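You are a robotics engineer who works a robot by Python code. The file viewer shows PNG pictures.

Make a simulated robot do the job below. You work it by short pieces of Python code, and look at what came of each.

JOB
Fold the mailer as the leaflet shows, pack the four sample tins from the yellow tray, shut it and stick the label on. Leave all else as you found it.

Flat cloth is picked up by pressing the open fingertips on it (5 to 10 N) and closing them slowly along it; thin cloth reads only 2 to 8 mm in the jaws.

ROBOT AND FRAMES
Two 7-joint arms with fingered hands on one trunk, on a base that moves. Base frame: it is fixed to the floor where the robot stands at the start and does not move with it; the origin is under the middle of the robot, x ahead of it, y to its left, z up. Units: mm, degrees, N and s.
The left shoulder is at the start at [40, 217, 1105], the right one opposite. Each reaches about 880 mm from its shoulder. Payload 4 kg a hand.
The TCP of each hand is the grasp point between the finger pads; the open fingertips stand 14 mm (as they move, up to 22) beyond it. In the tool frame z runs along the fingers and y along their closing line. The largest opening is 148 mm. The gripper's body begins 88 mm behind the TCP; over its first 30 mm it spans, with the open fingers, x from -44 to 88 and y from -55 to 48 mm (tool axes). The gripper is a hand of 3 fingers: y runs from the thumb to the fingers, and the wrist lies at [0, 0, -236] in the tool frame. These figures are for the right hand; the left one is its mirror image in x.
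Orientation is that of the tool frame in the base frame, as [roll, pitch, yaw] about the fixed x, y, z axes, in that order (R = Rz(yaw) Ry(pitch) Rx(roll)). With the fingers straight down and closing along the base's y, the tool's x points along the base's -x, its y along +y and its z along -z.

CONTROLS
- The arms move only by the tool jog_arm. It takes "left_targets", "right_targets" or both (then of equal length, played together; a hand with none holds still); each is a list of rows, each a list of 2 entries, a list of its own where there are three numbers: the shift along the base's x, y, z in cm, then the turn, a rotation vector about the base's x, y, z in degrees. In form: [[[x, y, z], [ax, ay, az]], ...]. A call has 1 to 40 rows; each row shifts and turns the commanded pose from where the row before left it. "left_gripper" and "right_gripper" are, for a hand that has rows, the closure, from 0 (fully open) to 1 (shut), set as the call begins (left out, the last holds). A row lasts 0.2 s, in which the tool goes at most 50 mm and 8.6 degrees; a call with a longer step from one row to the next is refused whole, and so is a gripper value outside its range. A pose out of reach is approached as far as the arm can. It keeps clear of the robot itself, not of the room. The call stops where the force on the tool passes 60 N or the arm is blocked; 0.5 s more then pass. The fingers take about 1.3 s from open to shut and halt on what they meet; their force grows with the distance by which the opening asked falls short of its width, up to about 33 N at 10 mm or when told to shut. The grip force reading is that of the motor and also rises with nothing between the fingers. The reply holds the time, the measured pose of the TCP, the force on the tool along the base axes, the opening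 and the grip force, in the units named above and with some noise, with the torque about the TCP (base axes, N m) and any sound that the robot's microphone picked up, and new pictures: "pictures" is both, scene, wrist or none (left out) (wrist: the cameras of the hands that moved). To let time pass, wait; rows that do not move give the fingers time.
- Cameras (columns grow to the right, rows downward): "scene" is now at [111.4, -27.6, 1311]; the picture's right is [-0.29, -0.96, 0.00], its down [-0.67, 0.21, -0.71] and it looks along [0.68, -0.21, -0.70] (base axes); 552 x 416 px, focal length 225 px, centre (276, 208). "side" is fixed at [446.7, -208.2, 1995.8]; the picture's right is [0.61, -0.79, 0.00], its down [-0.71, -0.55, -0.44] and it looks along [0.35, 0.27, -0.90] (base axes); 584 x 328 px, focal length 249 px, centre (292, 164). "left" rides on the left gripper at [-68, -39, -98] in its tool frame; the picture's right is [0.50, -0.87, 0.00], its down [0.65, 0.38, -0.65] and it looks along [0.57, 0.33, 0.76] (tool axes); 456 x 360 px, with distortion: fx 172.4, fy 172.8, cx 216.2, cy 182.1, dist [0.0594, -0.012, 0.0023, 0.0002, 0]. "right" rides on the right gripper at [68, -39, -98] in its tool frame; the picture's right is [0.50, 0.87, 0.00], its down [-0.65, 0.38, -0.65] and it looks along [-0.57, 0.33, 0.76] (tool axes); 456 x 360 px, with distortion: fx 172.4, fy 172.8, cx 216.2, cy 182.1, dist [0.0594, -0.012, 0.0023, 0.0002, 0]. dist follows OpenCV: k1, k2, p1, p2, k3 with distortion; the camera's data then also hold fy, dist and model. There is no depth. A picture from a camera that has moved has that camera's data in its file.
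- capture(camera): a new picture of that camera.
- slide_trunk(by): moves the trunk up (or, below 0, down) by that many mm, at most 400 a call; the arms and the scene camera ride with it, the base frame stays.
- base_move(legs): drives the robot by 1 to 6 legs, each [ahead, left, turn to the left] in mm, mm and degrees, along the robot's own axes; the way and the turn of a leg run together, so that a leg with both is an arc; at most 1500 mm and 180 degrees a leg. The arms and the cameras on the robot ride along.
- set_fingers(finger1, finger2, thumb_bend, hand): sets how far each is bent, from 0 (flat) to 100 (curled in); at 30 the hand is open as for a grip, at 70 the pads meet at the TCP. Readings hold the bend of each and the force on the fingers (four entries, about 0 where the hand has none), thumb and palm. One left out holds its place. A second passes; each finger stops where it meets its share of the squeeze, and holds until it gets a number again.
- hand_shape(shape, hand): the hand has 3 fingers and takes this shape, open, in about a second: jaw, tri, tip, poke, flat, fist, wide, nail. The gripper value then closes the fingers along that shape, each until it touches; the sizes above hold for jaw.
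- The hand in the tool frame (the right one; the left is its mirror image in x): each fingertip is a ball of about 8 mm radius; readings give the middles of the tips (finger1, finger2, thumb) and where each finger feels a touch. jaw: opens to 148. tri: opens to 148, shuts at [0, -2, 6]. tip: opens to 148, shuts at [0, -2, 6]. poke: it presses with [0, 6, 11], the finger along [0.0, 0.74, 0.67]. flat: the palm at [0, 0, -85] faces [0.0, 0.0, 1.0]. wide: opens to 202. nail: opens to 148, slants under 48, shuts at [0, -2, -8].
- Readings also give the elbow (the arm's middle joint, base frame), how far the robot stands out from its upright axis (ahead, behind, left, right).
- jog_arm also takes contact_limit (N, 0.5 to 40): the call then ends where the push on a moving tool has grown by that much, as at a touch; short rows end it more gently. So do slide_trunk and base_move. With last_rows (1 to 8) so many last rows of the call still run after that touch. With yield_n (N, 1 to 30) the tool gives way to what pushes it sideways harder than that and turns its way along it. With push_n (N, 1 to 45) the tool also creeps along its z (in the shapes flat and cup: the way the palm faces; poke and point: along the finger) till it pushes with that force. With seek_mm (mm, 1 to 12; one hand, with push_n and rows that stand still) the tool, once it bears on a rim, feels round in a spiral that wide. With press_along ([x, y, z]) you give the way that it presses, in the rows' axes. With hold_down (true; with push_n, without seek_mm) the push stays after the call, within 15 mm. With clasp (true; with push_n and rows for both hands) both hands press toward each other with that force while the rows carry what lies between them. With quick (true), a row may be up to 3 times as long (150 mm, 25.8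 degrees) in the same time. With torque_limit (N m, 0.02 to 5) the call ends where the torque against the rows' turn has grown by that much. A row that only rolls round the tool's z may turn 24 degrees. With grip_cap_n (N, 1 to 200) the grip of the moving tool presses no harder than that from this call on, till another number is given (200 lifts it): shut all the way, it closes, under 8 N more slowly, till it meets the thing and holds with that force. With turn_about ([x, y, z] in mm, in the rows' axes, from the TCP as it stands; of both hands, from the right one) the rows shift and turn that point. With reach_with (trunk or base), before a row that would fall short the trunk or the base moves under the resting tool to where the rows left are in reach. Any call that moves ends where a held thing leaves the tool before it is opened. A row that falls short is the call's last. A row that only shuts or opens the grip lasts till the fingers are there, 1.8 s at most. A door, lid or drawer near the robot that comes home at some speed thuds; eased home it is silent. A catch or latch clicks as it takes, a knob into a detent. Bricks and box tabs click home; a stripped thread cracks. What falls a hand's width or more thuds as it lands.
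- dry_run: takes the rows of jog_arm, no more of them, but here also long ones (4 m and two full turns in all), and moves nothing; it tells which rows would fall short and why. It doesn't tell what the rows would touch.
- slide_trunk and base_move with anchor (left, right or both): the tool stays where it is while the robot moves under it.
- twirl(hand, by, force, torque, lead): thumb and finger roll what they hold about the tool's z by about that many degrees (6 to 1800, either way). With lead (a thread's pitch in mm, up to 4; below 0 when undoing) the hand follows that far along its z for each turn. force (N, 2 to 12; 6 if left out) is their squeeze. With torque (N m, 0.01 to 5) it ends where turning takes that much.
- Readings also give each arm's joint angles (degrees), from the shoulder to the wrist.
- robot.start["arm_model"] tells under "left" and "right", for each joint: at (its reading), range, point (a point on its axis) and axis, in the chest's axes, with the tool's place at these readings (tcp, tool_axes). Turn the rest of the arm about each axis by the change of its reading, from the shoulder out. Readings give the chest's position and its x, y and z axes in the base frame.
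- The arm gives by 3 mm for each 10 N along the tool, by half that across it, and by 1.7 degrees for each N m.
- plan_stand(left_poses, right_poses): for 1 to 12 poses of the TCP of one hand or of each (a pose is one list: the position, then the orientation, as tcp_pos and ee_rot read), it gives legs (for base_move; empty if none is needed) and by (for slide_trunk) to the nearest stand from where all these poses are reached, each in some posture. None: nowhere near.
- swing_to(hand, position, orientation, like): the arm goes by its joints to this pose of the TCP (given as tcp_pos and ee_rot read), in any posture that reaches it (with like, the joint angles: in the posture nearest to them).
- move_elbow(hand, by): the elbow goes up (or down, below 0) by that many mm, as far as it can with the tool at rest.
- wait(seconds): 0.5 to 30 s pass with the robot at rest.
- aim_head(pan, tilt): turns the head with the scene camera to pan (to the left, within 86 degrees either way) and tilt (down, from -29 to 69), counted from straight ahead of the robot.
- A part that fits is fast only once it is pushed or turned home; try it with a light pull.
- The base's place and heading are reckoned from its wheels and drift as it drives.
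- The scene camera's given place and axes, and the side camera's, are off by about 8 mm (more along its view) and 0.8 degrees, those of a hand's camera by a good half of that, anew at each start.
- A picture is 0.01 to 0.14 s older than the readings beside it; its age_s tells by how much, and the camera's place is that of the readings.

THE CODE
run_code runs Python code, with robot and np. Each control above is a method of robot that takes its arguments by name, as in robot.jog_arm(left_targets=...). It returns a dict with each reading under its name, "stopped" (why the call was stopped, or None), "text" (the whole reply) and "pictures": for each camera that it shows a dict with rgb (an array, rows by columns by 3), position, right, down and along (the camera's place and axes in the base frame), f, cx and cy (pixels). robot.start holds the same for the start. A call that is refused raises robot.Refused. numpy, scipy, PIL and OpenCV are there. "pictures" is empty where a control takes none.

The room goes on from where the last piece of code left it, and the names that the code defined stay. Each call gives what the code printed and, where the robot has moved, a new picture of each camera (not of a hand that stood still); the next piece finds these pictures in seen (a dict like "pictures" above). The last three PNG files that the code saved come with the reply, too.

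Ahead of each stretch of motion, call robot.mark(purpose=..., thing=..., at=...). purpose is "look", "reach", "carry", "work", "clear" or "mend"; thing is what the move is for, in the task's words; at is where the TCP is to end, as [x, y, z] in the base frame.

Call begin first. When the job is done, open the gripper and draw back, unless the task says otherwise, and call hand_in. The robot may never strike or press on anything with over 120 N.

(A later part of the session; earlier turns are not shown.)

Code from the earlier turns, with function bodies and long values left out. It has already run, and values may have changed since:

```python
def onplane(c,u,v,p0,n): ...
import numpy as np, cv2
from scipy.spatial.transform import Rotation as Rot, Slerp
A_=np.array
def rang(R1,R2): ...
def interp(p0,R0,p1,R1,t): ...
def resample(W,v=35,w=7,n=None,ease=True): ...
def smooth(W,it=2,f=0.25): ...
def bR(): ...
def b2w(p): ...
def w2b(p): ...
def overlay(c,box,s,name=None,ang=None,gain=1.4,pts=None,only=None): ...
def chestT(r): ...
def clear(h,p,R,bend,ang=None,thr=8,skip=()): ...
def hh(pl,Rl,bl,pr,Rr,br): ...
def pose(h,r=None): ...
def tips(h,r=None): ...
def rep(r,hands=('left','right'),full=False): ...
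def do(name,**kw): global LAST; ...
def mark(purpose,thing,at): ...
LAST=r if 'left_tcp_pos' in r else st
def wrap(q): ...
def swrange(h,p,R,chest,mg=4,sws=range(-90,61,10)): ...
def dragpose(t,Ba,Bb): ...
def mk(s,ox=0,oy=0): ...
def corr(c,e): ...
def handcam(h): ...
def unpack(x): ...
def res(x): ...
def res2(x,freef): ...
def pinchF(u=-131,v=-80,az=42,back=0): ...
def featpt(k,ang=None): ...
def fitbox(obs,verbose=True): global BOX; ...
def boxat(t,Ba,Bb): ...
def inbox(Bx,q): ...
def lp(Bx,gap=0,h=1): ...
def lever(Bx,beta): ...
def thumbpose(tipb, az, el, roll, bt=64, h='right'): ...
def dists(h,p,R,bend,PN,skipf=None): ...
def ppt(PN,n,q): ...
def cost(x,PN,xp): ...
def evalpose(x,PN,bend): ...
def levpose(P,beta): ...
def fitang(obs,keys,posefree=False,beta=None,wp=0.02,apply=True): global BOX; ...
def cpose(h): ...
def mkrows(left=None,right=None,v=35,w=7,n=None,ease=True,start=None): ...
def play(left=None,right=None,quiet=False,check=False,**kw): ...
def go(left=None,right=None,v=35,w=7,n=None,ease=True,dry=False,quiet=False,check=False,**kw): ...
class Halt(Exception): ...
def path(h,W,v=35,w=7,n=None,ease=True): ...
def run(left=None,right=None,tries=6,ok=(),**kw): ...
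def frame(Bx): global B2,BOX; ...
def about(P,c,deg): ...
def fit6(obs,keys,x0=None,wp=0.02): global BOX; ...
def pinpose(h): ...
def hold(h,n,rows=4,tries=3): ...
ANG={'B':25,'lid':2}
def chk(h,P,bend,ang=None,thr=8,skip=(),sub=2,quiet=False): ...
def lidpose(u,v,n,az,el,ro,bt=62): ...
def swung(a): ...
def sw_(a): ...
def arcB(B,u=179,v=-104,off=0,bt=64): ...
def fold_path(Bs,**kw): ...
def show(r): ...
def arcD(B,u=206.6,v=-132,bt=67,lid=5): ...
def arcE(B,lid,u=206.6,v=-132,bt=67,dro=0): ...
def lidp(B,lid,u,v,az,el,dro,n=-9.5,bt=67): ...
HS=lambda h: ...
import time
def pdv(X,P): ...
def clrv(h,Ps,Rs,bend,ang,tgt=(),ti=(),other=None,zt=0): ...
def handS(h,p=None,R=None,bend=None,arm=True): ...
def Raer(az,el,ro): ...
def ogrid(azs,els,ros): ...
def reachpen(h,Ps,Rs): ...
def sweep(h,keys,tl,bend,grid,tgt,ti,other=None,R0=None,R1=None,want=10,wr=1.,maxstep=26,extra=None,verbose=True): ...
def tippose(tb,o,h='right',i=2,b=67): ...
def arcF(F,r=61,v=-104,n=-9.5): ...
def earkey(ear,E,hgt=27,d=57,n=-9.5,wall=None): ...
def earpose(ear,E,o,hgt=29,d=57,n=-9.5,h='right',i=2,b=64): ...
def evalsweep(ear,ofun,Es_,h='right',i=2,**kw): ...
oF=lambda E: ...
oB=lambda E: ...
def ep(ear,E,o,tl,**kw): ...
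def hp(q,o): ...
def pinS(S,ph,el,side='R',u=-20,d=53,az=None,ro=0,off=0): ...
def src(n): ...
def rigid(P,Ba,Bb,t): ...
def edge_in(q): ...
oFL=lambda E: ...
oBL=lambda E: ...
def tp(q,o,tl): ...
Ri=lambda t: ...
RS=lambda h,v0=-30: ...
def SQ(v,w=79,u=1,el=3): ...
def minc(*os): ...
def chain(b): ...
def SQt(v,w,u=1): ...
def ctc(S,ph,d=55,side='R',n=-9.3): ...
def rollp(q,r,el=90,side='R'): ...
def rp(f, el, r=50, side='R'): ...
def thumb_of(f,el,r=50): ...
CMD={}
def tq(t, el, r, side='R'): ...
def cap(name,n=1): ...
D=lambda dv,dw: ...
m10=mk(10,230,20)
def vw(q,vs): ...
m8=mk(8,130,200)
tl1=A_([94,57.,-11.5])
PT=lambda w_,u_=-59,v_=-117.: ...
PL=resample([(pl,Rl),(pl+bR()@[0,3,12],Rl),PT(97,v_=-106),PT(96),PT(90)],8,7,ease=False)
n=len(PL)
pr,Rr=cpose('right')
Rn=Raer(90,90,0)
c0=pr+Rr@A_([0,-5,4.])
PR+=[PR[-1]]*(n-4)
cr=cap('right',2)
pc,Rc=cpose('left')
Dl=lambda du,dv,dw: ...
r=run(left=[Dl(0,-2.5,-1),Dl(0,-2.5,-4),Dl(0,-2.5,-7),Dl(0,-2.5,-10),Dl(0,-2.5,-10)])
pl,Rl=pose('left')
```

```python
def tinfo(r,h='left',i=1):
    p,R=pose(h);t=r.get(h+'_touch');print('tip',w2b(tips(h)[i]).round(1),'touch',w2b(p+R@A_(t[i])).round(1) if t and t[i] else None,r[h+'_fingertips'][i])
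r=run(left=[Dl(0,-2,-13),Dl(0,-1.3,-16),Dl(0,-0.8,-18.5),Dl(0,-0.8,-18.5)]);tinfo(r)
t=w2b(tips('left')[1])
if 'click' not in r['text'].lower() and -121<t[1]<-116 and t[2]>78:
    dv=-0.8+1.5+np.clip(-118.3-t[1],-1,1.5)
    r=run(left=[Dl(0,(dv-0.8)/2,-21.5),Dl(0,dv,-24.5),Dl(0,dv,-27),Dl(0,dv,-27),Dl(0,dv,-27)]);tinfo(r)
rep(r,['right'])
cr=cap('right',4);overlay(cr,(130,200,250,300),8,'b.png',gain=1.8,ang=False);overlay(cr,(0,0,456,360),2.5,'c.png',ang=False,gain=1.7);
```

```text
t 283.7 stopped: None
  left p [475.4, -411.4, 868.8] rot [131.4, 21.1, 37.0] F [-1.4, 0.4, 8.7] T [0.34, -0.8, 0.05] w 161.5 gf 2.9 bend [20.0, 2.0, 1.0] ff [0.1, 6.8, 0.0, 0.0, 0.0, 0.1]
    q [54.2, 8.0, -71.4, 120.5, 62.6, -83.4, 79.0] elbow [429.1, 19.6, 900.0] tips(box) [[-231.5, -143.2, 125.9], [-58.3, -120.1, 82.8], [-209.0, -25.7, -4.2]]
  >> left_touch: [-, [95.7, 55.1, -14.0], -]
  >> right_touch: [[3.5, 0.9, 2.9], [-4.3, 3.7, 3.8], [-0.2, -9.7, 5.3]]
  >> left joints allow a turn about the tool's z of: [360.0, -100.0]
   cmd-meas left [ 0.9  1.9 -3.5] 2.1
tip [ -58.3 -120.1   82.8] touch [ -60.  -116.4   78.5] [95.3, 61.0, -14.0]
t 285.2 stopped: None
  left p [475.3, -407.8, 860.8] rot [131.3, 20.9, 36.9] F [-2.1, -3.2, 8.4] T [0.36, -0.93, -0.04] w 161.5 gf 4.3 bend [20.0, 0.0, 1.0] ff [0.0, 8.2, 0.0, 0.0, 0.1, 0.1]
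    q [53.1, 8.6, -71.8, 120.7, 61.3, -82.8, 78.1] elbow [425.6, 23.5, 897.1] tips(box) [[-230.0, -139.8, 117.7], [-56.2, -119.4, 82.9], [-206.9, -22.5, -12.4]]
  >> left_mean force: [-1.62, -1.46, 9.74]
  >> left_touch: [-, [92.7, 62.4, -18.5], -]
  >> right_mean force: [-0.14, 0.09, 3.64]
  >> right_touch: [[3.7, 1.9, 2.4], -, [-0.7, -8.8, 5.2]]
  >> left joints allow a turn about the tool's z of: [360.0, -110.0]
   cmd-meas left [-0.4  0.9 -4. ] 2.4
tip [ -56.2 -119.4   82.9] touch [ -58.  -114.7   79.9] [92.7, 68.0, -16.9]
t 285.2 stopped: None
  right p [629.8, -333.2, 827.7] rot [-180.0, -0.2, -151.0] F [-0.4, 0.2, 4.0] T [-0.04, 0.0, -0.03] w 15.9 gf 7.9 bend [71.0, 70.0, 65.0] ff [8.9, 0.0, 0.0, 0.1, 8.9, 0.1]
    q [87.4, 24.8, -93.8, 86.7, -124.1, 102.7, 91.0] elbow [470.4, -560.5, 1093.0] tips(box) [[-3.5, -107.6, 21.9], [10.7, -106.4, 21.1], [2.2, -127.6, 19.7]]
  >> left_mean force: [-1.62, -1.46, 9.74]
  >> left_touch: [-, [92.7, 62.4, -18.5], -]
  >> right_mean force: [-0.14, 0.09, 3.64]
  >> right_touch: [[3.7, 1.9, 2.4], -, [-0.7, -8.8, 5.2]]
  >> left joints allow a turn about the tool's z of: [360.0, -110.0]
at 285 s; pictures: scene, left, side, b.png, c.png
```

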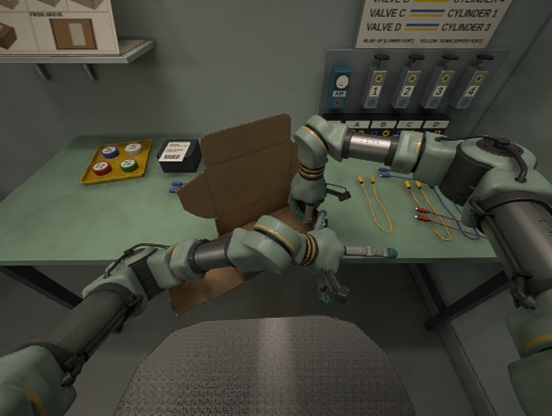

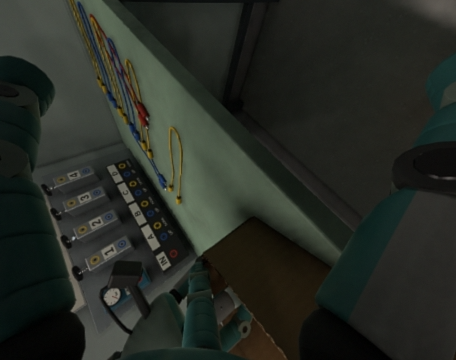

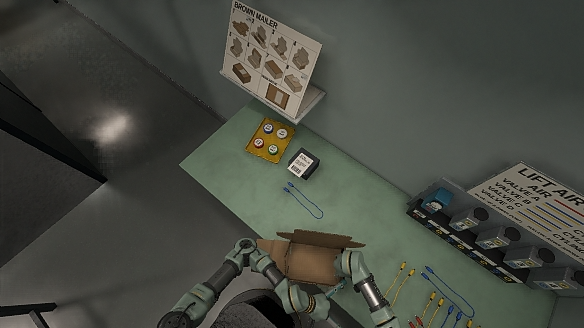

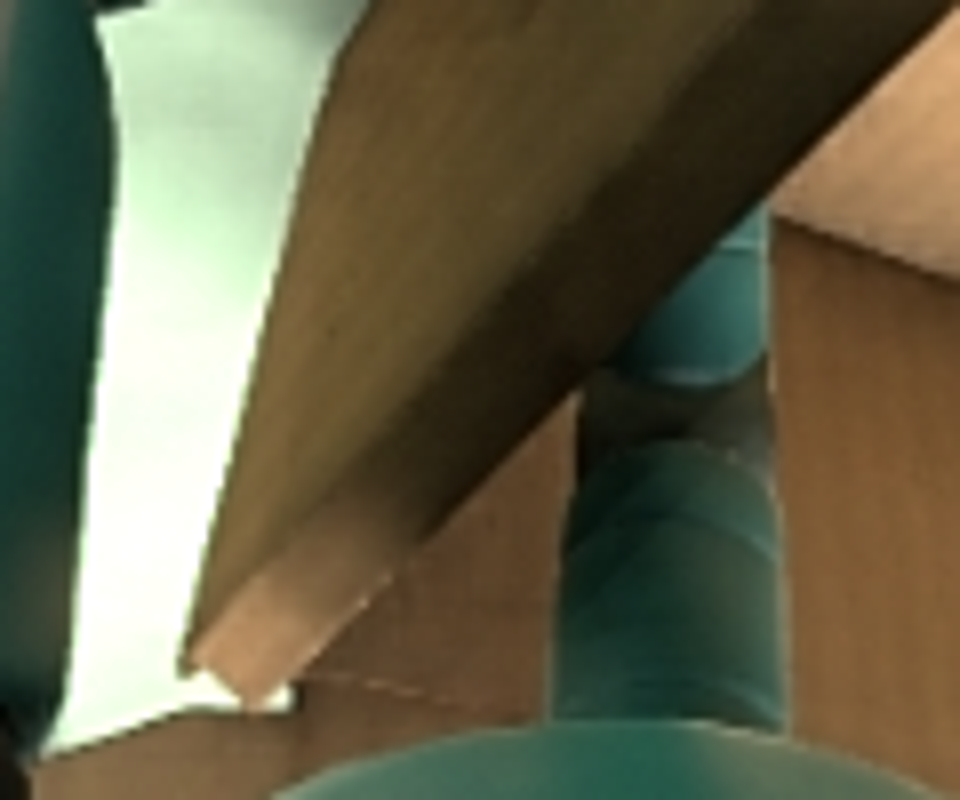

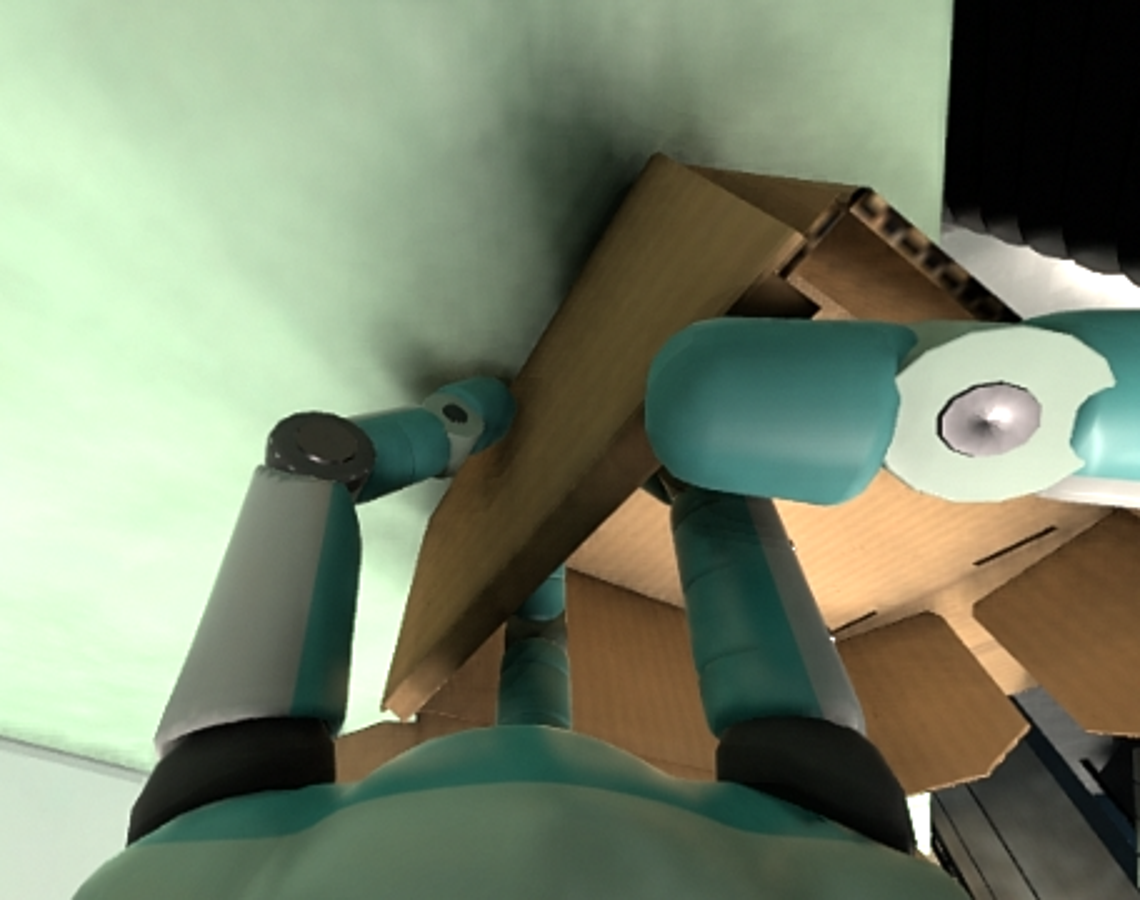

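```python
tl2=A_([-0.6,-112.2,-13.5]);bendL=(20,3,1);Tl=A_([[-83.2,43.4,0.4],[96,55,-12],tl2]);ch=chestT(LAST)
OT=handS('right')
for o in ([-101,25,90],[-101,25,97],[-101,25,83],[-108,25,83],[-108,30,83],[-95,30,83]):
    p,R=tp([-58,-119,83],o,tl2)
    c,am,N=clrv('left',p[None],R[None],bendL,ANG,('IR','SR','FR'),(2,),None)
    print(o,'tips',w2b(p+Tl@R.T).round().tolist(),'TCP',w2b(p).round(),'box',round(c[0]),N[am[0]],'hh',hh(p,R,bendL,*pose('right'),(71,71,63)),'wrist',(p-236*R[:,2]).round())
    print('    ',clear('left',p,R,bendL,thr=15,skip=('IR','SR','FR')),swrange('left',p,R,ch))
```

```text
[-101, 25, 90] tips [[-206.0, -67.0, 2.0], [-230.0, -129.0, 170.0], [-58.0, -119.0, 83.0]] TCP [-171. -110.   78.] box 4 cam hh (19, 'f2.2', 'f0.0') wrist [ 411. -212.  981.]
     {'F:f2.1': 11.5, 'F:f2.2': 11.6, 'F:cam': 4.5} + 5555555555577##3  - ###############3 [109, -5, -138, 122, 141, 55, -146] [61, 14, -85, 122, 41, -56, -32]
[-101, 25, 97] tips [[-194.0, -62.0, -14.0], [-239.0, -118.0, 151.0], [-58.0, -119.0, 83.0]] TCP [-169. -104.   65.] box -5 cam hh (19, 'f2.2', 'f0.0') wrist [ 409. -207.  968.]
     {'F:f2.1': 9.4, 'F:f2.2': 10.2, 'F:cam': -4.8} + 5555555555557##3  - ###############3 [107, -5, -139, 122, 139, 56, -153] [60, 16, -85, 122, 39, -55, -40]
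[-101, 25, 83] tips [[-217.0, -74.0, 20.0], [-219.0, -139.0, 188.0], [-58.0, -119.0, 83.0]] TCP [-171. -116.   90.] box 11 f2.2 hh (19, 'f2.2', 'f0.0') wrist [ 413. -217.  993.]
     {'F:f2.1': 13.8, 'F:f2.2': 12.6, 'F:cam': 12.7} + 555555555557####  - ################ [111, -5, -137, 122, 143, 53, -138] [71, 14, -92, 122, 36, -53, -14]
[-108, 25, 83] tips [[-210.0, -55.0, 20.0], [-220.0, -119.0, 188.0], [-58.0, -119.0, 83.0]] TCP [-169. -102.   90.] box -3 cam hh (17, 'f2.2', 'f0.0') wrist [ 433. -198.  993.]
     {'F:f2.1': 15.0, 'F:f2.2': 13.8, 'F:cam': -2.7} + 555######555###3  - ###############3 [63, 17, -82, 120, -154, 50, 114] [63, 17, -82, 120, 52, -50, -40]
[-108, 30, 83] tips [[-208.0, -50.0, 21.0], [-223.0, -128.0, 183.0], [-58.0, -119.0, 83.0]] TCP [-170. -103.   89.] box -4 cam hh (18, 'f2.2', 'f0.0') wrist [ 435. -208. 1010.]
     {'F:f2.2': 14.1, 'F:cam': -3.8} + 5555######555###  - ################ [72, 16, -90, 120, -152, 49, 123] [72, 16, -90, 120, 53, -49, -32]
[-95, 30, 83] tips [[-220.0, -85.0, 21.0], [-217.0, -165.0, 183.0], [-58.0, -119.0, 83.0]] TCP [-171. -128.   89.] box 11 f2.2 hh (20, 'f2.2', 'f0.0') wrist [ 402. -245. 1010.]
     {'F:f2.1': 14.9, 'F:f2.2': 12.5} + 55555555555555##  - ################ [119, -15, -139, 121, 153, 55, -130] [73, 9, -92, 121, 42, -65, -6]
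at 285 s; pictures: none, as the robot has not moved
```

```python
oP=[-97,28,79];PT=lambda w_,u_=-58,v_=-119.:tp([u_,v_,w_],oP,tl2)
pl,Rl=pose('left');S0=(pl+[0,0,34],Rl);G=PT(100)
def pathcost(h,W,bend,ang,OT,want=14,nn=16,verbose=False):
    P=resample(smooth(W),30,8,nn,False);Ps=A_([a[0] for a in P]);Rs=A_([a[1] for a in P])
    c,am,N=clrv(h,Ps,Rs,bend,ang,(),(),OT);pen=reachpen(h,Ps,Rs)
    L=sum(max(np.linalg.norm(b[0]-a[0])/30,rang(a[1],b[1])/8) for a,b in zip(W[:-1],W[1:]))
    if verbose: print([(int(x),N[a]) for x,a in zip(c,am)],pen.round(),round(L,1))
    return (np.maximum(0,want-c)**2).sum()*0.1+pen.sum()*0.3+L
def optpath(h,S,G,bend,ang,OT,k=2,x0=None,iters=260,seed=0,want=14,nn=16):
    rs=np.random.RandomState(seed)
    def mkW(x):
        W=[S]
        for j in range(k):
            p,R=interp(*S,*G,(j+1)/(k+1));W.append((p+x[j,:3],Rot.from_rotvec(np.radians(x[j,3:]/4)).as_matrix()@R))
        return W+[G]
    x=np.zeros((k,6)) if x0 is None else A_(x0,float);best=pathcost(h,mkW(x),bend,ang,OT,want,nn);sg=25
    for it in range(iters):
        y=x+rs.randn(k,6)*sg*(rs.rand(k,6)<0.5);c=pathcost(h,mkW(y),bend,ang,OT,want,nn)
        if c<best: x,best=y,c;sg*=1.25
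        else: sg=max(4,sg*0.96)
    pathcost(h,mkW(x),bend,ang,OT,want,nn,True);print(round(best,1),x.round())
    return mkW(x)
t0=time.time()
W=optpath('left',S0,G,bendL,ANG,OT,x0=[[-30,50,30,0,0,0],[-30,50,50,0,0,0]]);print(time.time()-t0)
print(clear('left',*PT(83),bendL,thr=18),clear('left',*tp([-58,-119,83],[-97,28,85],tl2),bendL,thr=18))
```

```text
[(13, 'tip1'), (32, 'tip1'), (30, 'tip1'), (18, 'tip1'), (13, 'tip1'), (19, 'tip1'), (18, 'tip1'), (27, 'tip1'), (31, 'tip1'), (32, 'tip1'), (29, 'tip1'), (24, 'tip1'), (19, 'tip1'), (17, 'tip1'), (19, 'tip1'), (16, 'tip2')] [0. 0. 0. 0. 0. 0. 0. 0. 0. 0. 0. 0. 0. 0. 0. 0.] 17.5
17.5 [[ -57.   55.   89.   27.   53.  -18.]
 [-128.   44.  124.   93.   90. -122.]]
3.6850388050079346
{'F:f2.1': 15.7, 'F:f2.2': 13.0, 'F:tip2': 15.6, 'FR:f2.2': 3.8, 'FR:tip2': 1.4, 'SR:f2.2': 3.0, 'SR:tip2': -0.4, 'IR:f2.2': 2.4, 'IR:tip2': 2.3} {'F:f2.1': 13.7, 'F:f2.2': 12.2, 'F:tip2': 15.5, 'FR:f2.2': 3.4, 'FR:tip2': 1.2, 'SR:f2.2': 2.7, 'SR:tip2': -0.5, 'IR:f2.2': 1.9, 'IR:tip2': 2.1}
at 285 s; pictures: none, as the robot has not moved
```

```python
CMD['left']=(pl+[-0.4,0.9,-4],Rl)
P=resample([cpose('left')]+smooth(W)+[PT(91)],28,8)
print(len(P),[hh(*a,bendL,*pose('right'),(71,71,63))[0] for a in P])
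mark('mend','mailer right inner wall',PT(83)[0])
r=run(left=P,check=True);print(r['left_fingertips']);rep(r,['right'])
cr=cap('right',2);overlay(cr,(0,0,456,360),2.5,'c.png',only=('base','F','B','SR','IR'),gain=1.7,pts=[tips('left')[2],tips('left')[2]-[0,0,14]]);
```

```text
20 [17, 19, 17, 32, 46, 54, 65, 81, 101, 120, 137, 140, 129, 107, 84, 62, 43, 29, 21, 20]
t 289.7 stopped: None
  left p [487.0, -430.0, 905.9] rot [158.2, -58.1, -42.4] F [0.2, -0.1, -0.6] T [-0.01, -0.03, -0.02] w 161.5 gf 0.1 bend [20.0, 0.0, 1.0] ff [0.0, 0.1, 0.0, 0.0, 0.0, 0.1]
    q [48.4, 4.0, -64.4, 121.4, 55.7, -83.9, -27.8] elbow [408.1, -4.2, 873.2] tips(box) [[-225.5, -85.7, 40.6], [-215.5, -160.8, 203.1], [-59.4, -116.3, 88.3]]
  >> right_touch: [[3.7, 1.3, 2.5], [-3.8, 3.7, 3.3], [0.2, -9.3, 5.4]]
  >> left joints allow a turn about the tool's z of: [270.0, -70.0]
   cmd-meas left [-0.7 -0.8  1.2] 2.5
[[-83.2, 43.4, 0.4], [94.1, 65.1, -15.4], [0.4, -110.3, -13.6]]
t 289.7 stopped: None
  right p [629.9, -333.2, 827.9] rot [179.9, -0.2, -151.0] F [-0.5, 0.1, 4.1] T [-0.06, -0.02, -0.04] w 14.6 gf 7.8 bend [71.0, 70.0, 65.0] ff [9.3, 3.8, 0.1, 0.1, 8.8, 0.1]
    q [87.6, 24.9, -93.7, 87.0, -124.1, 102.9, 91.1] elbow [470.4, -560.5, 1093.0] tips(box) [[-3.4, -107.6, 22.1], [10.8, -106.5, 21.3], [2.3, -127.6, 19.9]]
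  >> right_touch: [[3.7, 1.3, 2.5], [-3.8, 3.7, 3.3], [0.2, -9.3, 5.4]]
  >> left joints allow a turn about the tool's z of: [270.0, -70.0]
at 290 s; pictures: scene, left, side, c.png
```

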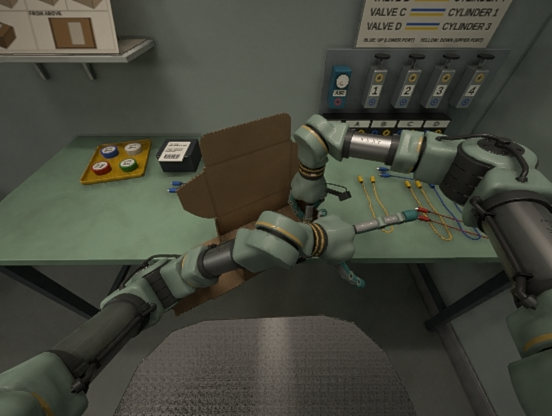

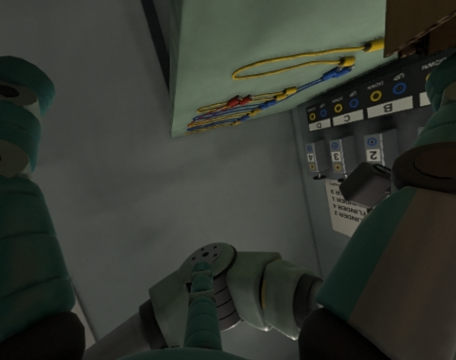

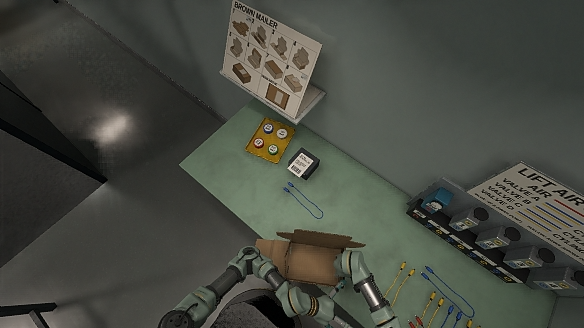

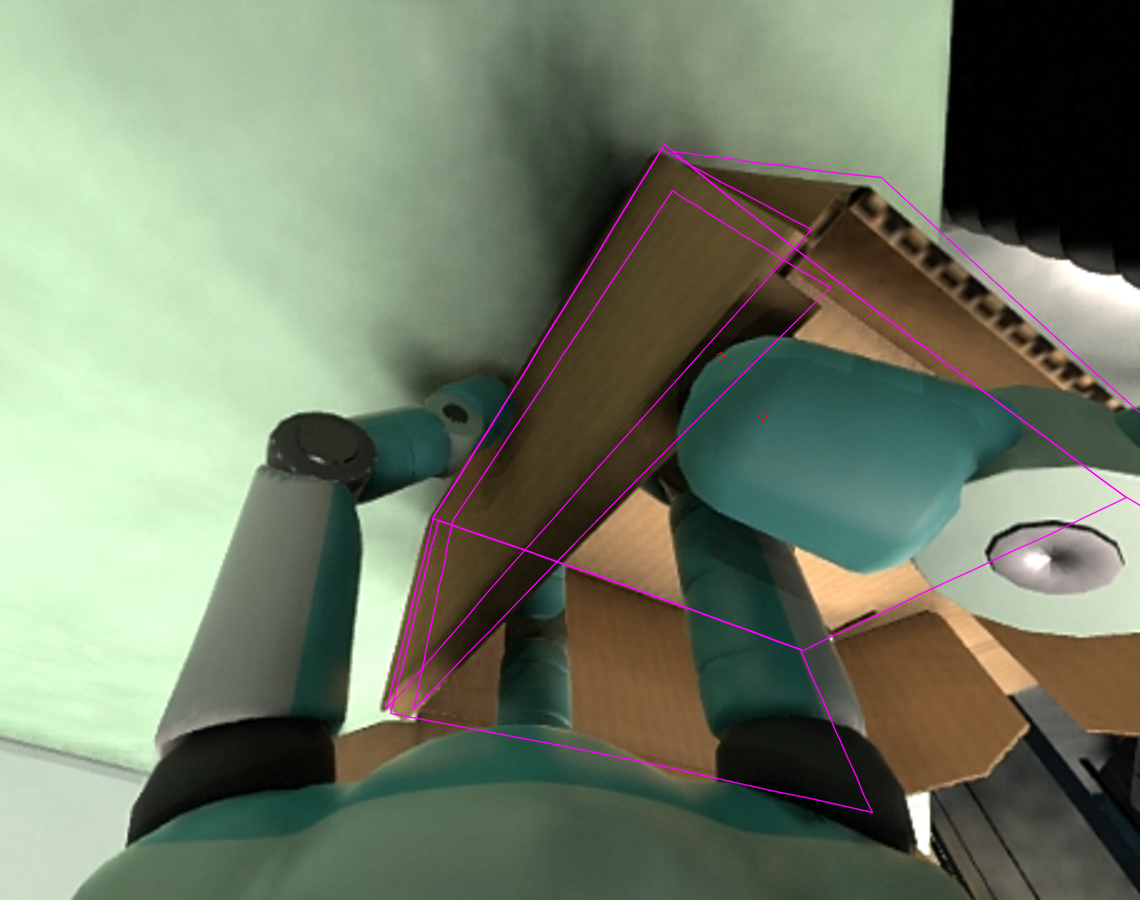

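```python
mark('work','mailer right inner wall',pose('left')[0]-[0,0,20])
r=do('move_elbow',hand='left',by=70);CMD['left']=None;rep(r,['left'])
pc,Rc=cpose('left');t=w2b(tips('left')[2]);Dl=lambda du,dv,dw:(pc+bR()@A_([du,-119-t[1]+dv,83-t[2]+dw]),Rc)
r=run(left=[Dl(0,0,3),Dl(0,0,0),Dl(0,0.5,-3),Dl(0,1,-6),Dl(0,1.5,-9),Dl(0,1.5,-9)]);tinfo(r,i=2)
```

```text
t 291.0 stopped: None
  left p [487.1, -430.2, 906.4] rot [157.9, -58.3, -42.2] F [-0.4, 0.1, -0.3] T [-0.02, -0.02, -0.01] w 161.5 gf 0.0 bend [20.0, 0.0, 1.0] ff [0.1, 0.0, 0.0, 0.0, 0.0, 0.0]
    q [60.8, 8.3, -77.3, 121.4, 50.6, -73.2, -15.9] elbow [449.1, 21.0, 934.1] tips(box) [[-225.6, -86.2, 41.0], [-215.4, -160.6, 203.8], [-59.4, -116.7, 88.6]]
  >> right_touch: [[6.1, 0.4, 3.9], [-3.7, 2.0, 4.1], [0.0, -9.5, 4.5]]
t 292.8 stopped: None
  left p [487.3, -432.7, 894.2] rot [161.7, -59.1, -46.0] F [0.7, -2.0, 9.4] T [0.58, -0.87, -0.18] w 161.6 gf 4.4 bend [20.0, 0.0, 1.0] ff [0.0, 0.0, 0.1, 0.0, 8.9, 0.0]
    q [59.7, 8.2, -78.5, 120.6, 48.3, -72.3, -18.0] elbow [447.9, 20.5, 928.0] tips(box) [[-223.8, -88.1, 26.6], [-220.4, -162.1, 189.9], [-58.7, -119.5, 79.9]]
  >> left_touch: [-, -, [-5.5, -114.1, -14.1]]
  >> right_touch: [[3.8, 1.1, 2.7], [-3.8, 1.5, 2.9], [-0.1, -9.1, 5.2]]
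  >> left joints allow a turn about the tool's z of: [240.0, -110.0]
   cmd-meas left [ 0.2  1.8 -2.4] 2.2
tip [ -58.7 -119.5   79.9] touch [ -56.8 -116.8   75. ] [-0.2, -111.5, -14.0]
at 293 s; pictures: scene, left, side
```

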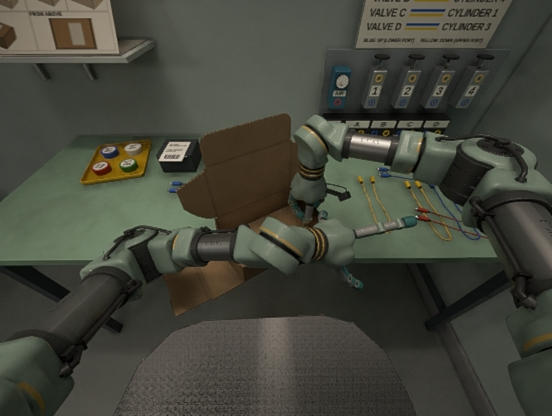

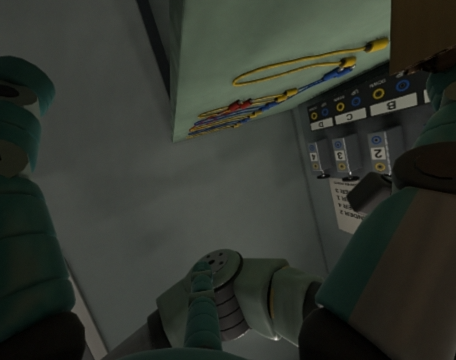

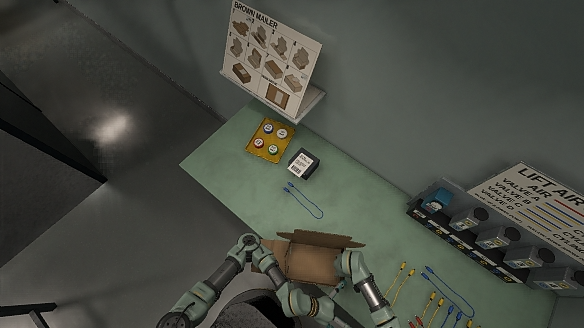

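```python
r=run(left=[Dl(0,3,-11),Dl(0,4.2,-14),Dl(0,5.2,-17),Dl(0,5.2,-17)]);tinfo(r,i=2)
t=w2b(tips('left')[2])
if 'click' not in r['text'].lower() and -121<t[1]<-116.5 and t[2]>76:
    dv=5.2+1.6+np.clip(-118-t[1],-1,1.5)
    r=run(left=[Dl(0,(dv+5.2)/2,-20),Dl(0,dv,-23),Dl(0,dv,-25),Dl(0,dv,-25),Dl(0,dv,-25)]);tinfo(r,i=2)
rep(r,['right'])
cr=cap('right',4);overlay(cr,(130,200,250,300),8,'b.png',gain=1.8,ang=False);overlay(cr,(0,0,456,360),2.5,'c.png',ang=False,gain=1.7);
```

```text
t 294.3 stopped: None
  left p [485.6, -431.4, 891.3] rot [165.1, -59.9, -49.7] F [0.7, -5.8, 17.3] T [1.0, -1.61, -0.61] w 161.1 gf 8.4 bend [20.0, 0.0, 0.0] ff [0.0, 0.0, 0.0, 0.0, 17.6, 0.0]
    q [59.5, 8.7, -79.2, 120.9, 47.0, -71.7, -19.6] elbow [444.7, 23.4, 926.1] tips(box) [[-222.0, -85.9, 21.7], [-224.9, -158.7, 185.6], [-60.1, -119.3, 80.7]]
  >> left_touch: [-, -, [-4.7, -115.2, -14.6]]
  >> right_touch: [[4.2, 1.5, 2.3], [-4.3, 3.4, 4.2], [0.2, -8.7, 4.9]]
  >> left joints allow a turn about the tool's z of: [270.0, -110.0]
   cmd-meas left [ 0.1  3.7 -7.5] 4.2
tip [ -60.1 -119.3   80.7] touch [ -55.8 -116.4   76.5] [0.0, -110.5, -13.8]
t 295.8 stopped: None
  left p [483.6, -427.1, 892.6] rot [165.3, -60.0, -50.2] F [2.1, -6.6, 17.5] T [1.0, -1.68, -0.81] w 160.2 gf 9.1 bend [20.0, 0.0, 0.0] ff [0.0, 0.0, 0.0, 0.1, 18.4, 0.1]
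    q [59.4, 9.5, -79.3, 121.9, 47.1, -71.5, -19.8] elbow [444.0, 25.5, 927.9] tips(box) [[-221.3, -81.0, 22.9], [-224.9, -153.6, 186.8], [-60.1, -115.0, 82.4]]
  >> left_mean force: [2.29, -7.34, 17.06]
  >> left_touch: [-, -, [-4.9, -115.2, -12.8]]
  >> right_mean force: [-0.67, 2.79, 3.06]
  >> right_touch: [[5.4, 1.3, 3.2], [-4.2, 3.2, 4.2], [0.0, -9.8, 5.8]]
  >> left joints allow a turn about the tool's z of: [270.0, -110.0]
   cmd-meas left [-0.6  4.2 -8.9] 4.5
tip [ -60.1 -115.    82.4] touch [ -55.6 -113.8   76.9] [0.0, -110.1, -14.0]
t 295.8 stopped: None
  right p [628.1, -332.3, 827.8] rot [179.9, -0.2, -151.0] F [-0.7, 2.3, 3.6] T [0.01, 0.0, -0.09] w 14.7 gf 8.0 bend [71.0, 70.0, 65.0] ff [10.6, 3.9, 0.0, 0.0, 8.0, 0.1]
    q [87.4, 24.8, -93.7, 86.8, -124.1, 102.8, 91.1] elbow [470.4, -560.5, 1093.0] tips(box) [[-3.7, -104.7, 21.4], [8.8, -103.3, 20.6], [1.6, -124.9, 21.3]]
  >> left_mean force: [2.29, -7.34, 17.06]
  >> left_touch: [-, -, [-4.9, -115.2, -12.8]]
  >> right_mean force: [-0.67, 2.79, 3.06]
  >> right_touch: [[5.4, 1.3, 3.2], [-4.2, 3.2, 4.2], [0.0, -9.8, 5.8]]
  >> left joints allow a turn about the tool's z of: [270.0, -110.0]
at 296 s; pictures: scene, left, side, b.png, c.png
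```

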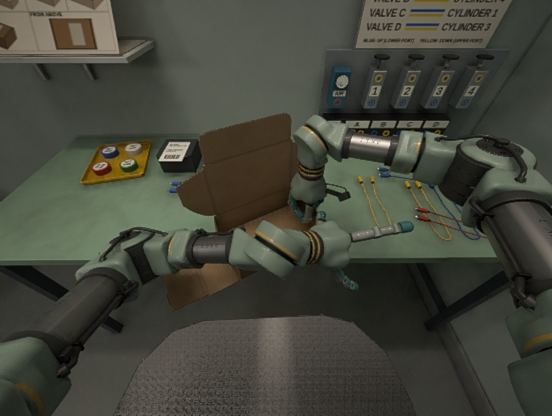

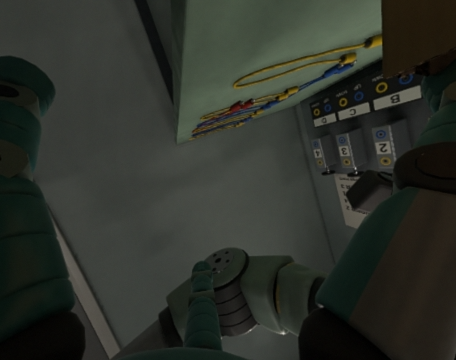

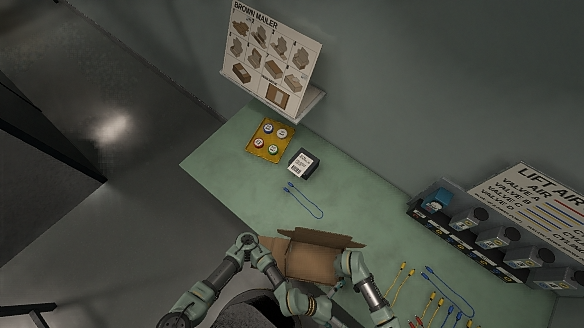

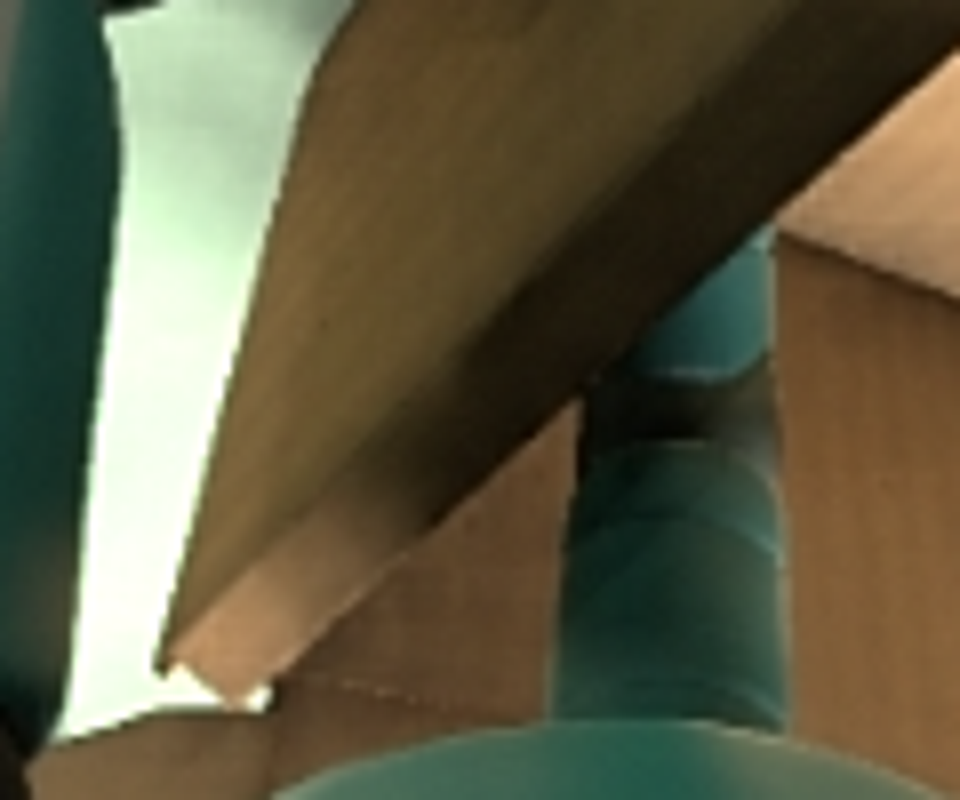

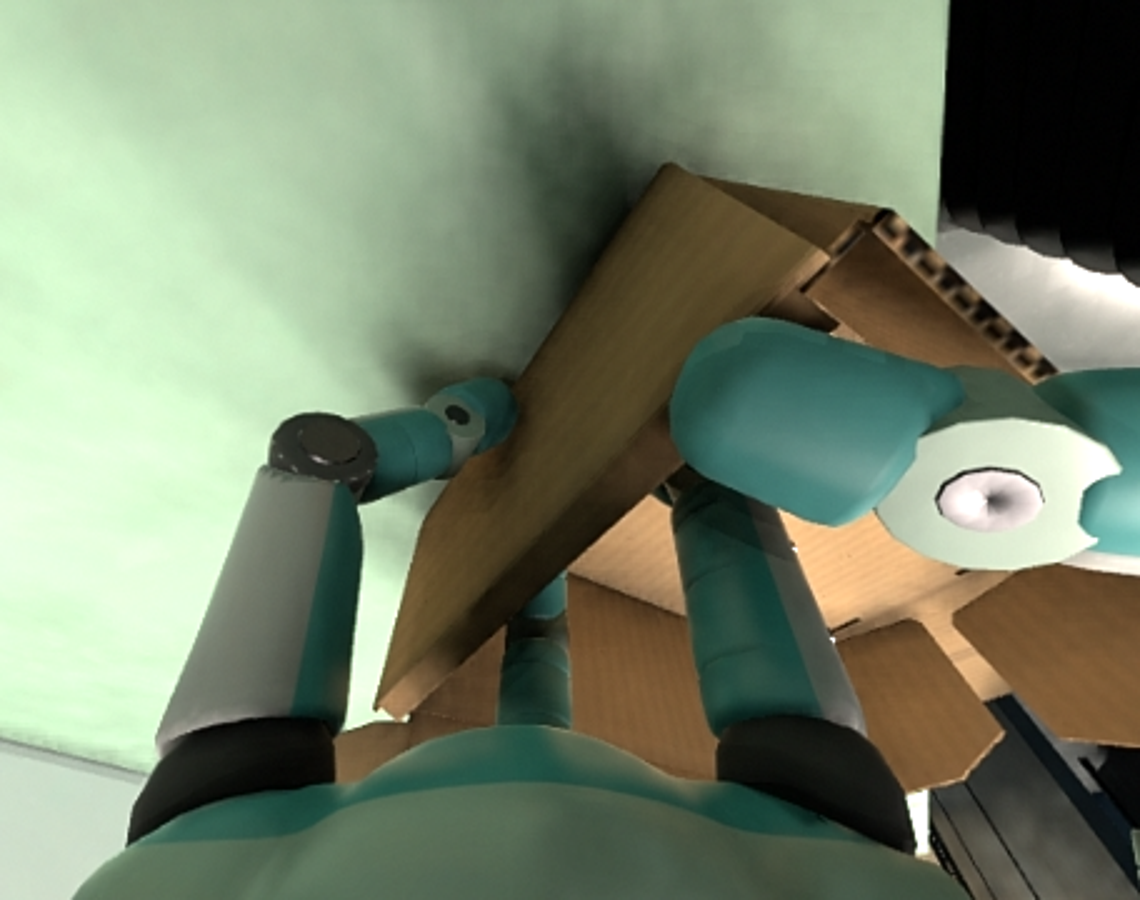

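```python
pc,Rc=cpose('left');Dl=lambda du,dv,dw:(pc+bR()@A_([du,dv,dw]),Rc)
r=run(left=[Dl(0,-1,-3),Dl(0,-1.5,-6),Dl(0,-1.5,-8),Dl(0,-1.5,-8)]);tinfo(r,i=2)
t_=w2b(tips('left')[2])
if 'click' not in r['text'].lower() and -120<t_[1]<-113 and t_[2]>76:
    r=run(right=[cpose('right')]*5,right_gripper=1.0,grip_cap_n=30);rep(r,['left']);tinfo(r,i=2)
cr=cap('right',4);overlay(cr,(130,200,250,300),8,'b.png',gain=1.8,ang=False);overlay(cr,(0,0,456,360),2.5,'c.png',ang=False,gain=1.7);
```

```text
t 297.3 stopped: None
  left p [484.9, -427.8, 888.1] rot [168.9, -60.5, -53.1] F [-0.3, -6.7, 24.8] T [1.56, -2.39, -0.69] w 160.9 gf 12.6 bend [20.0, 0.0, 0.0] ff [0.0, 0.0, 0.0, 0.0, 25.0, 0.1]
    q [59.0, 9.1, -79.9, 121.7, 45.6, -72.4, -20.1] elbow [445.1, 25.1, 924.9] tips(box) [[-218.5, -82.7, 16.6], [-227.1, -154.7, 180.6], [-58.1, -116.1, 81.5]]
  >> left_touch: [-, -, [-4.6, -115.6, -13.1]]
  >> right_touch: [[4.1, 1.9, 3.2], -, [-0.8, -9.4, 3.9]]
  >> left joints allow a turn about the tool's z of: [270.0, -110.0]
   cmd-meas left [ -1.2   3.6 -12.4] 6.2
tip [ -58.1 -116.1   81.5] touch [ -54.  -114.6   76.5] [0.3, -111.1, -13.9]
t 298.4 stopped: None
  right p [627.7, -331.6, 826.0] rot [179.9, -0.3, -151.1] F [0.2, 3.2, 1.1] T [0.07, 0.06, -0.04] w 14.8 gf 29.4 bend [71.0, 71.0, 65.0] ff [32.3, 0.1, 0.1, 0.0, 29.4, 0.0]
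    q [87.3, 24.8, -93.8, 86.5, -124.0, 102.7, 90.9] elbow [471.1, -559.1, 1089.0] tips(box) [[-3.1, -104.5, 21.3], [6.9, -103.7, 19.9], [1.5, -123.2, 17.9]]
  >> left_mean force: [-0.4, -8.22, 24.48]
  >> left_touch: [-, -, [-4.5, -116.1, -12.8]]
  >> right_mean force: [-0.06, 3.15, 1.39]
  >> right_touch: [[2.8, 3.0, 4.1], -, [-0.6, -8.6, 3.7]]
  >> right joints allow a turn about the tool's z of: [100.0, -270.0]
   cmd-meas right [-0.1 -0.8 -0.5] 0.4
t 298.4 stopped: None
  left p [485.0, -427.8, 888.1] rot [168.9, -60.5, -53.1] F [-0.4, -8.6, 25.1] T [1.54, -2.36, -0.66] w 160.9 gf 12.1 bend [20.0, 0.0, 0.0] ff [0.1, 0.1, 0.0, 0.0, 24.9, 0.0]
    q [59.0, 9.1, -79.9, 121.7, 45.6, -72.4, -20.1] elbow [442.6, 24.8, 927.5] tips(box) [[-218.4, -82.7, 16.6], [-227.0, -154.7, 180.6], [-58.0, -116.2, 81.5]]
  >> left_mean force: [-0.4, -8.22, 24.48]
  >> left_touch: [-, -, [-4.5, -116.1, -12.8]]
  >> right_mean force: [-0.06, 3.15, 1.39]
  >> right_touch: [[2.8, 3.0, 4.1], -, [-0.6, -8.6, 3.7]]
  >> right joints allow a turn about the tool's z of: [100.0, -270.0]
tip [ -58.  -116.2   81.5] touch [ -53.5 -114.9   76.4] [0.3, -111.1, -13.9]
at 298 s; pictures: scene, left, side, b.png, c.png
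```

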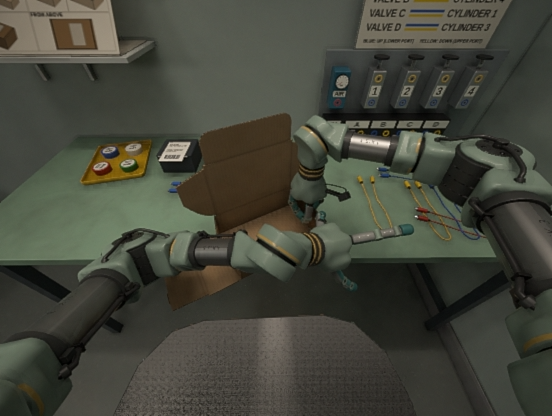

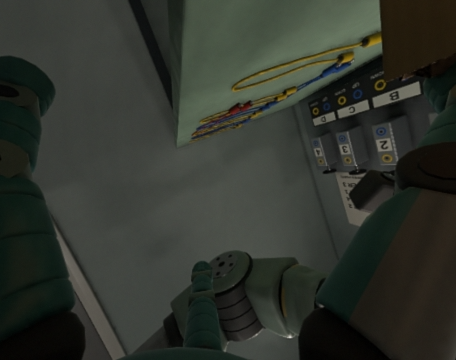

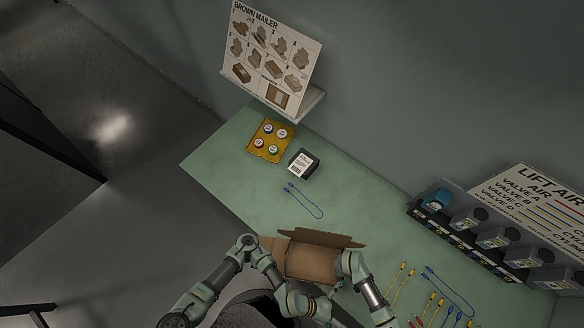

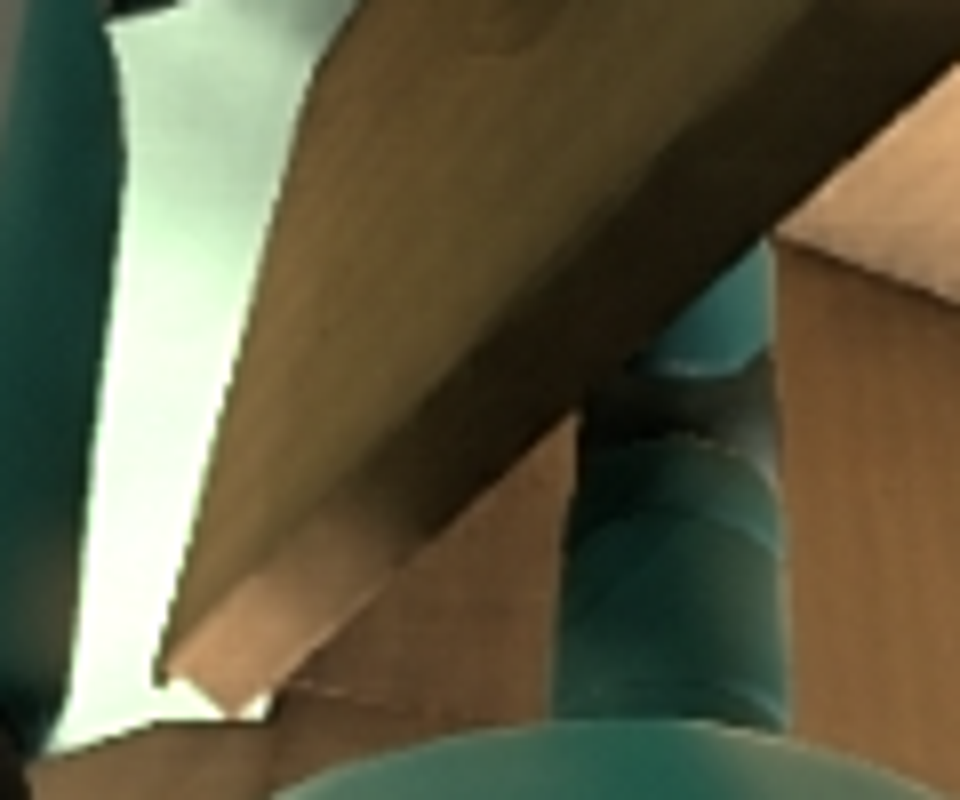

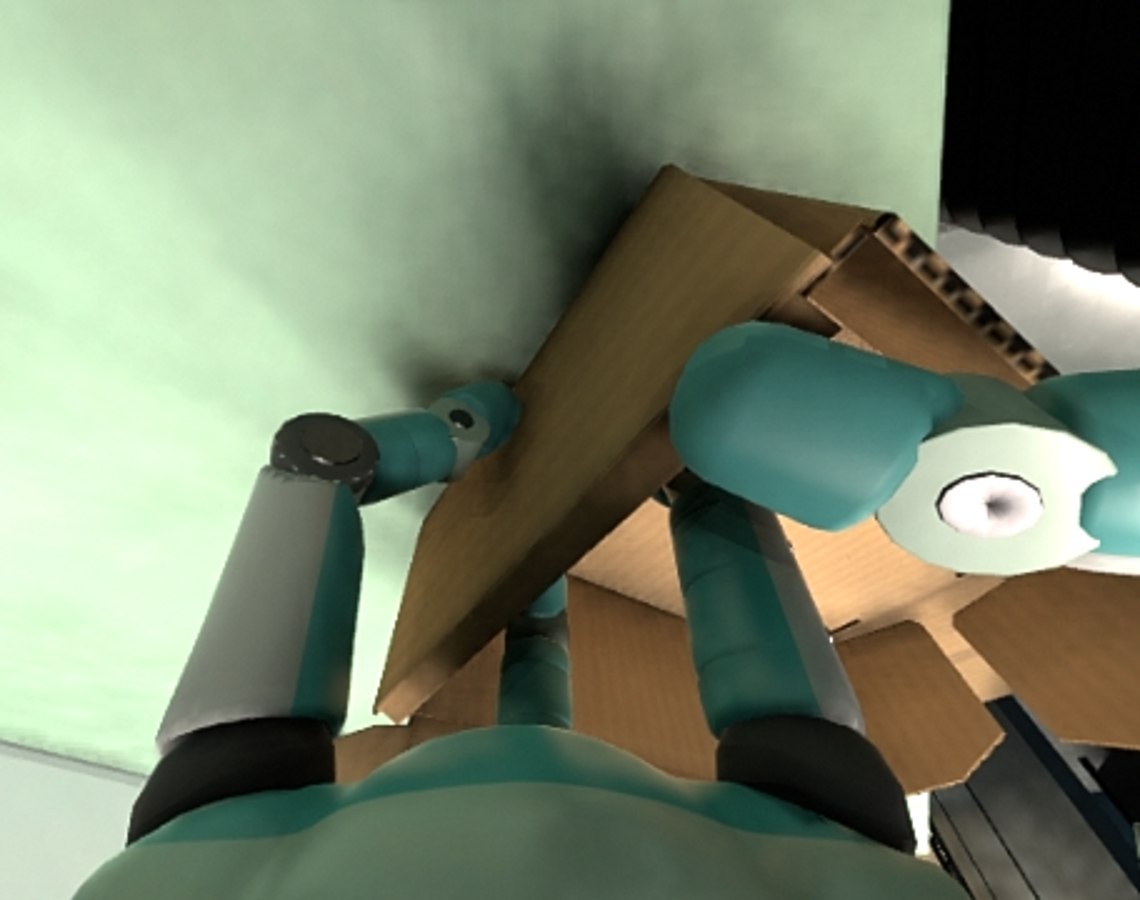

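```python
r=run(right=[cpose('right')]*5,right_gripper=0.78,grip_cap_n=10);rep(r,['left']);tinfo(r,i=2);print(r['right_fingertips'])
cr=cap('right',4);cs=cap('scene',6);overlay(cs,(280,180,340,240),16,'b.png',gain=2.2,ang=False);overlay(cr,(0,0,456,360),2.5,'c.png',only=('base','F','B','SR','IR'),gain=1.7,pts=[tips('left')[2]]);
```

```text
t 301.8 stopped: None
  right p [629.1, -332.4, 826.4] rot [180.0, -0.2, -151.1] F [-0.3, 0.6, -0.9] T [0.01, 0.02, -0.04] w 32.5 gf 0.0 bend [62.0, 61.0, 61.0] ff [0.8, 0.1, 0.0, 0.0, 0.0, 0.1]
    q [87.2, 24.6, -93.8, 86.2, -124.1, 102.6, 90.8] elbow [472.7, -561.3, 1087.5] tips(box) [[-18.5, -100.3, 18.2], [24.0, -99.4, 17.3], [2.6, -135.2, 17.7]]
  >> left_mean force: [-0.17, -7.15, 24.43]
  >> left_touch: [-, -, [-5.4, -117.4, -13.0]]
  >> right_mean force: [-0.61, 0.97, 0.38]
  >> right_touch: [[21.1, 4.1, 5.4], -, -]
  >> right joints allow a turn about the tool's z of: [90.0, -270.0]
   cmd-meas right [-1.5  0.  -0.9] 0.3
t 301.8 stopped: None
  left p [484.5, -428.2, 888.0] rot [168.8, -60.5, -53.0] F [0.2, -7.4, 24.5] T [1.51, -2.39, -0.67] w 161.2 gf 12.4 bend [20.0, 0.0, 1.0] ff [0.0, 0.0, 0.0, 0.1, 24.5, 0.1]
    q [59.0, 9.1, -79.9, 121.7, 45.5, -72.4, -20.1] elbow [441.2, 27.9, 924.0] tips(box) [[-219.1, -82.8, 16.5], [-227.5, -154.8, 180.6], [-58.7, -116.2, 81.3]]
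  >> left_mean force: [-0.17, -7.15, 24.43]
  >> left_touch: [-, -, [-5.4, -117.4, -13.0]]
  >> right_mean force: [-0.61, 0.97, 0.38]
  >> right_touch: [[21.1, 4.1, 5.4], -, -]
  >> right joints allow a turn about the tool's z of: [90.0, -270.0]
tip [ -58.7 -116.2   81.3] touch [ -52.9 -114.5   75.4] [0.3, -111.1, -13.9]
[[21.2, 10.9, 5.3], [-21.3, 11.9, 6.0], [0.0, -23.9, 5.7]]
at 302 s; pictures: scene, right, side, b.png, c.png
```

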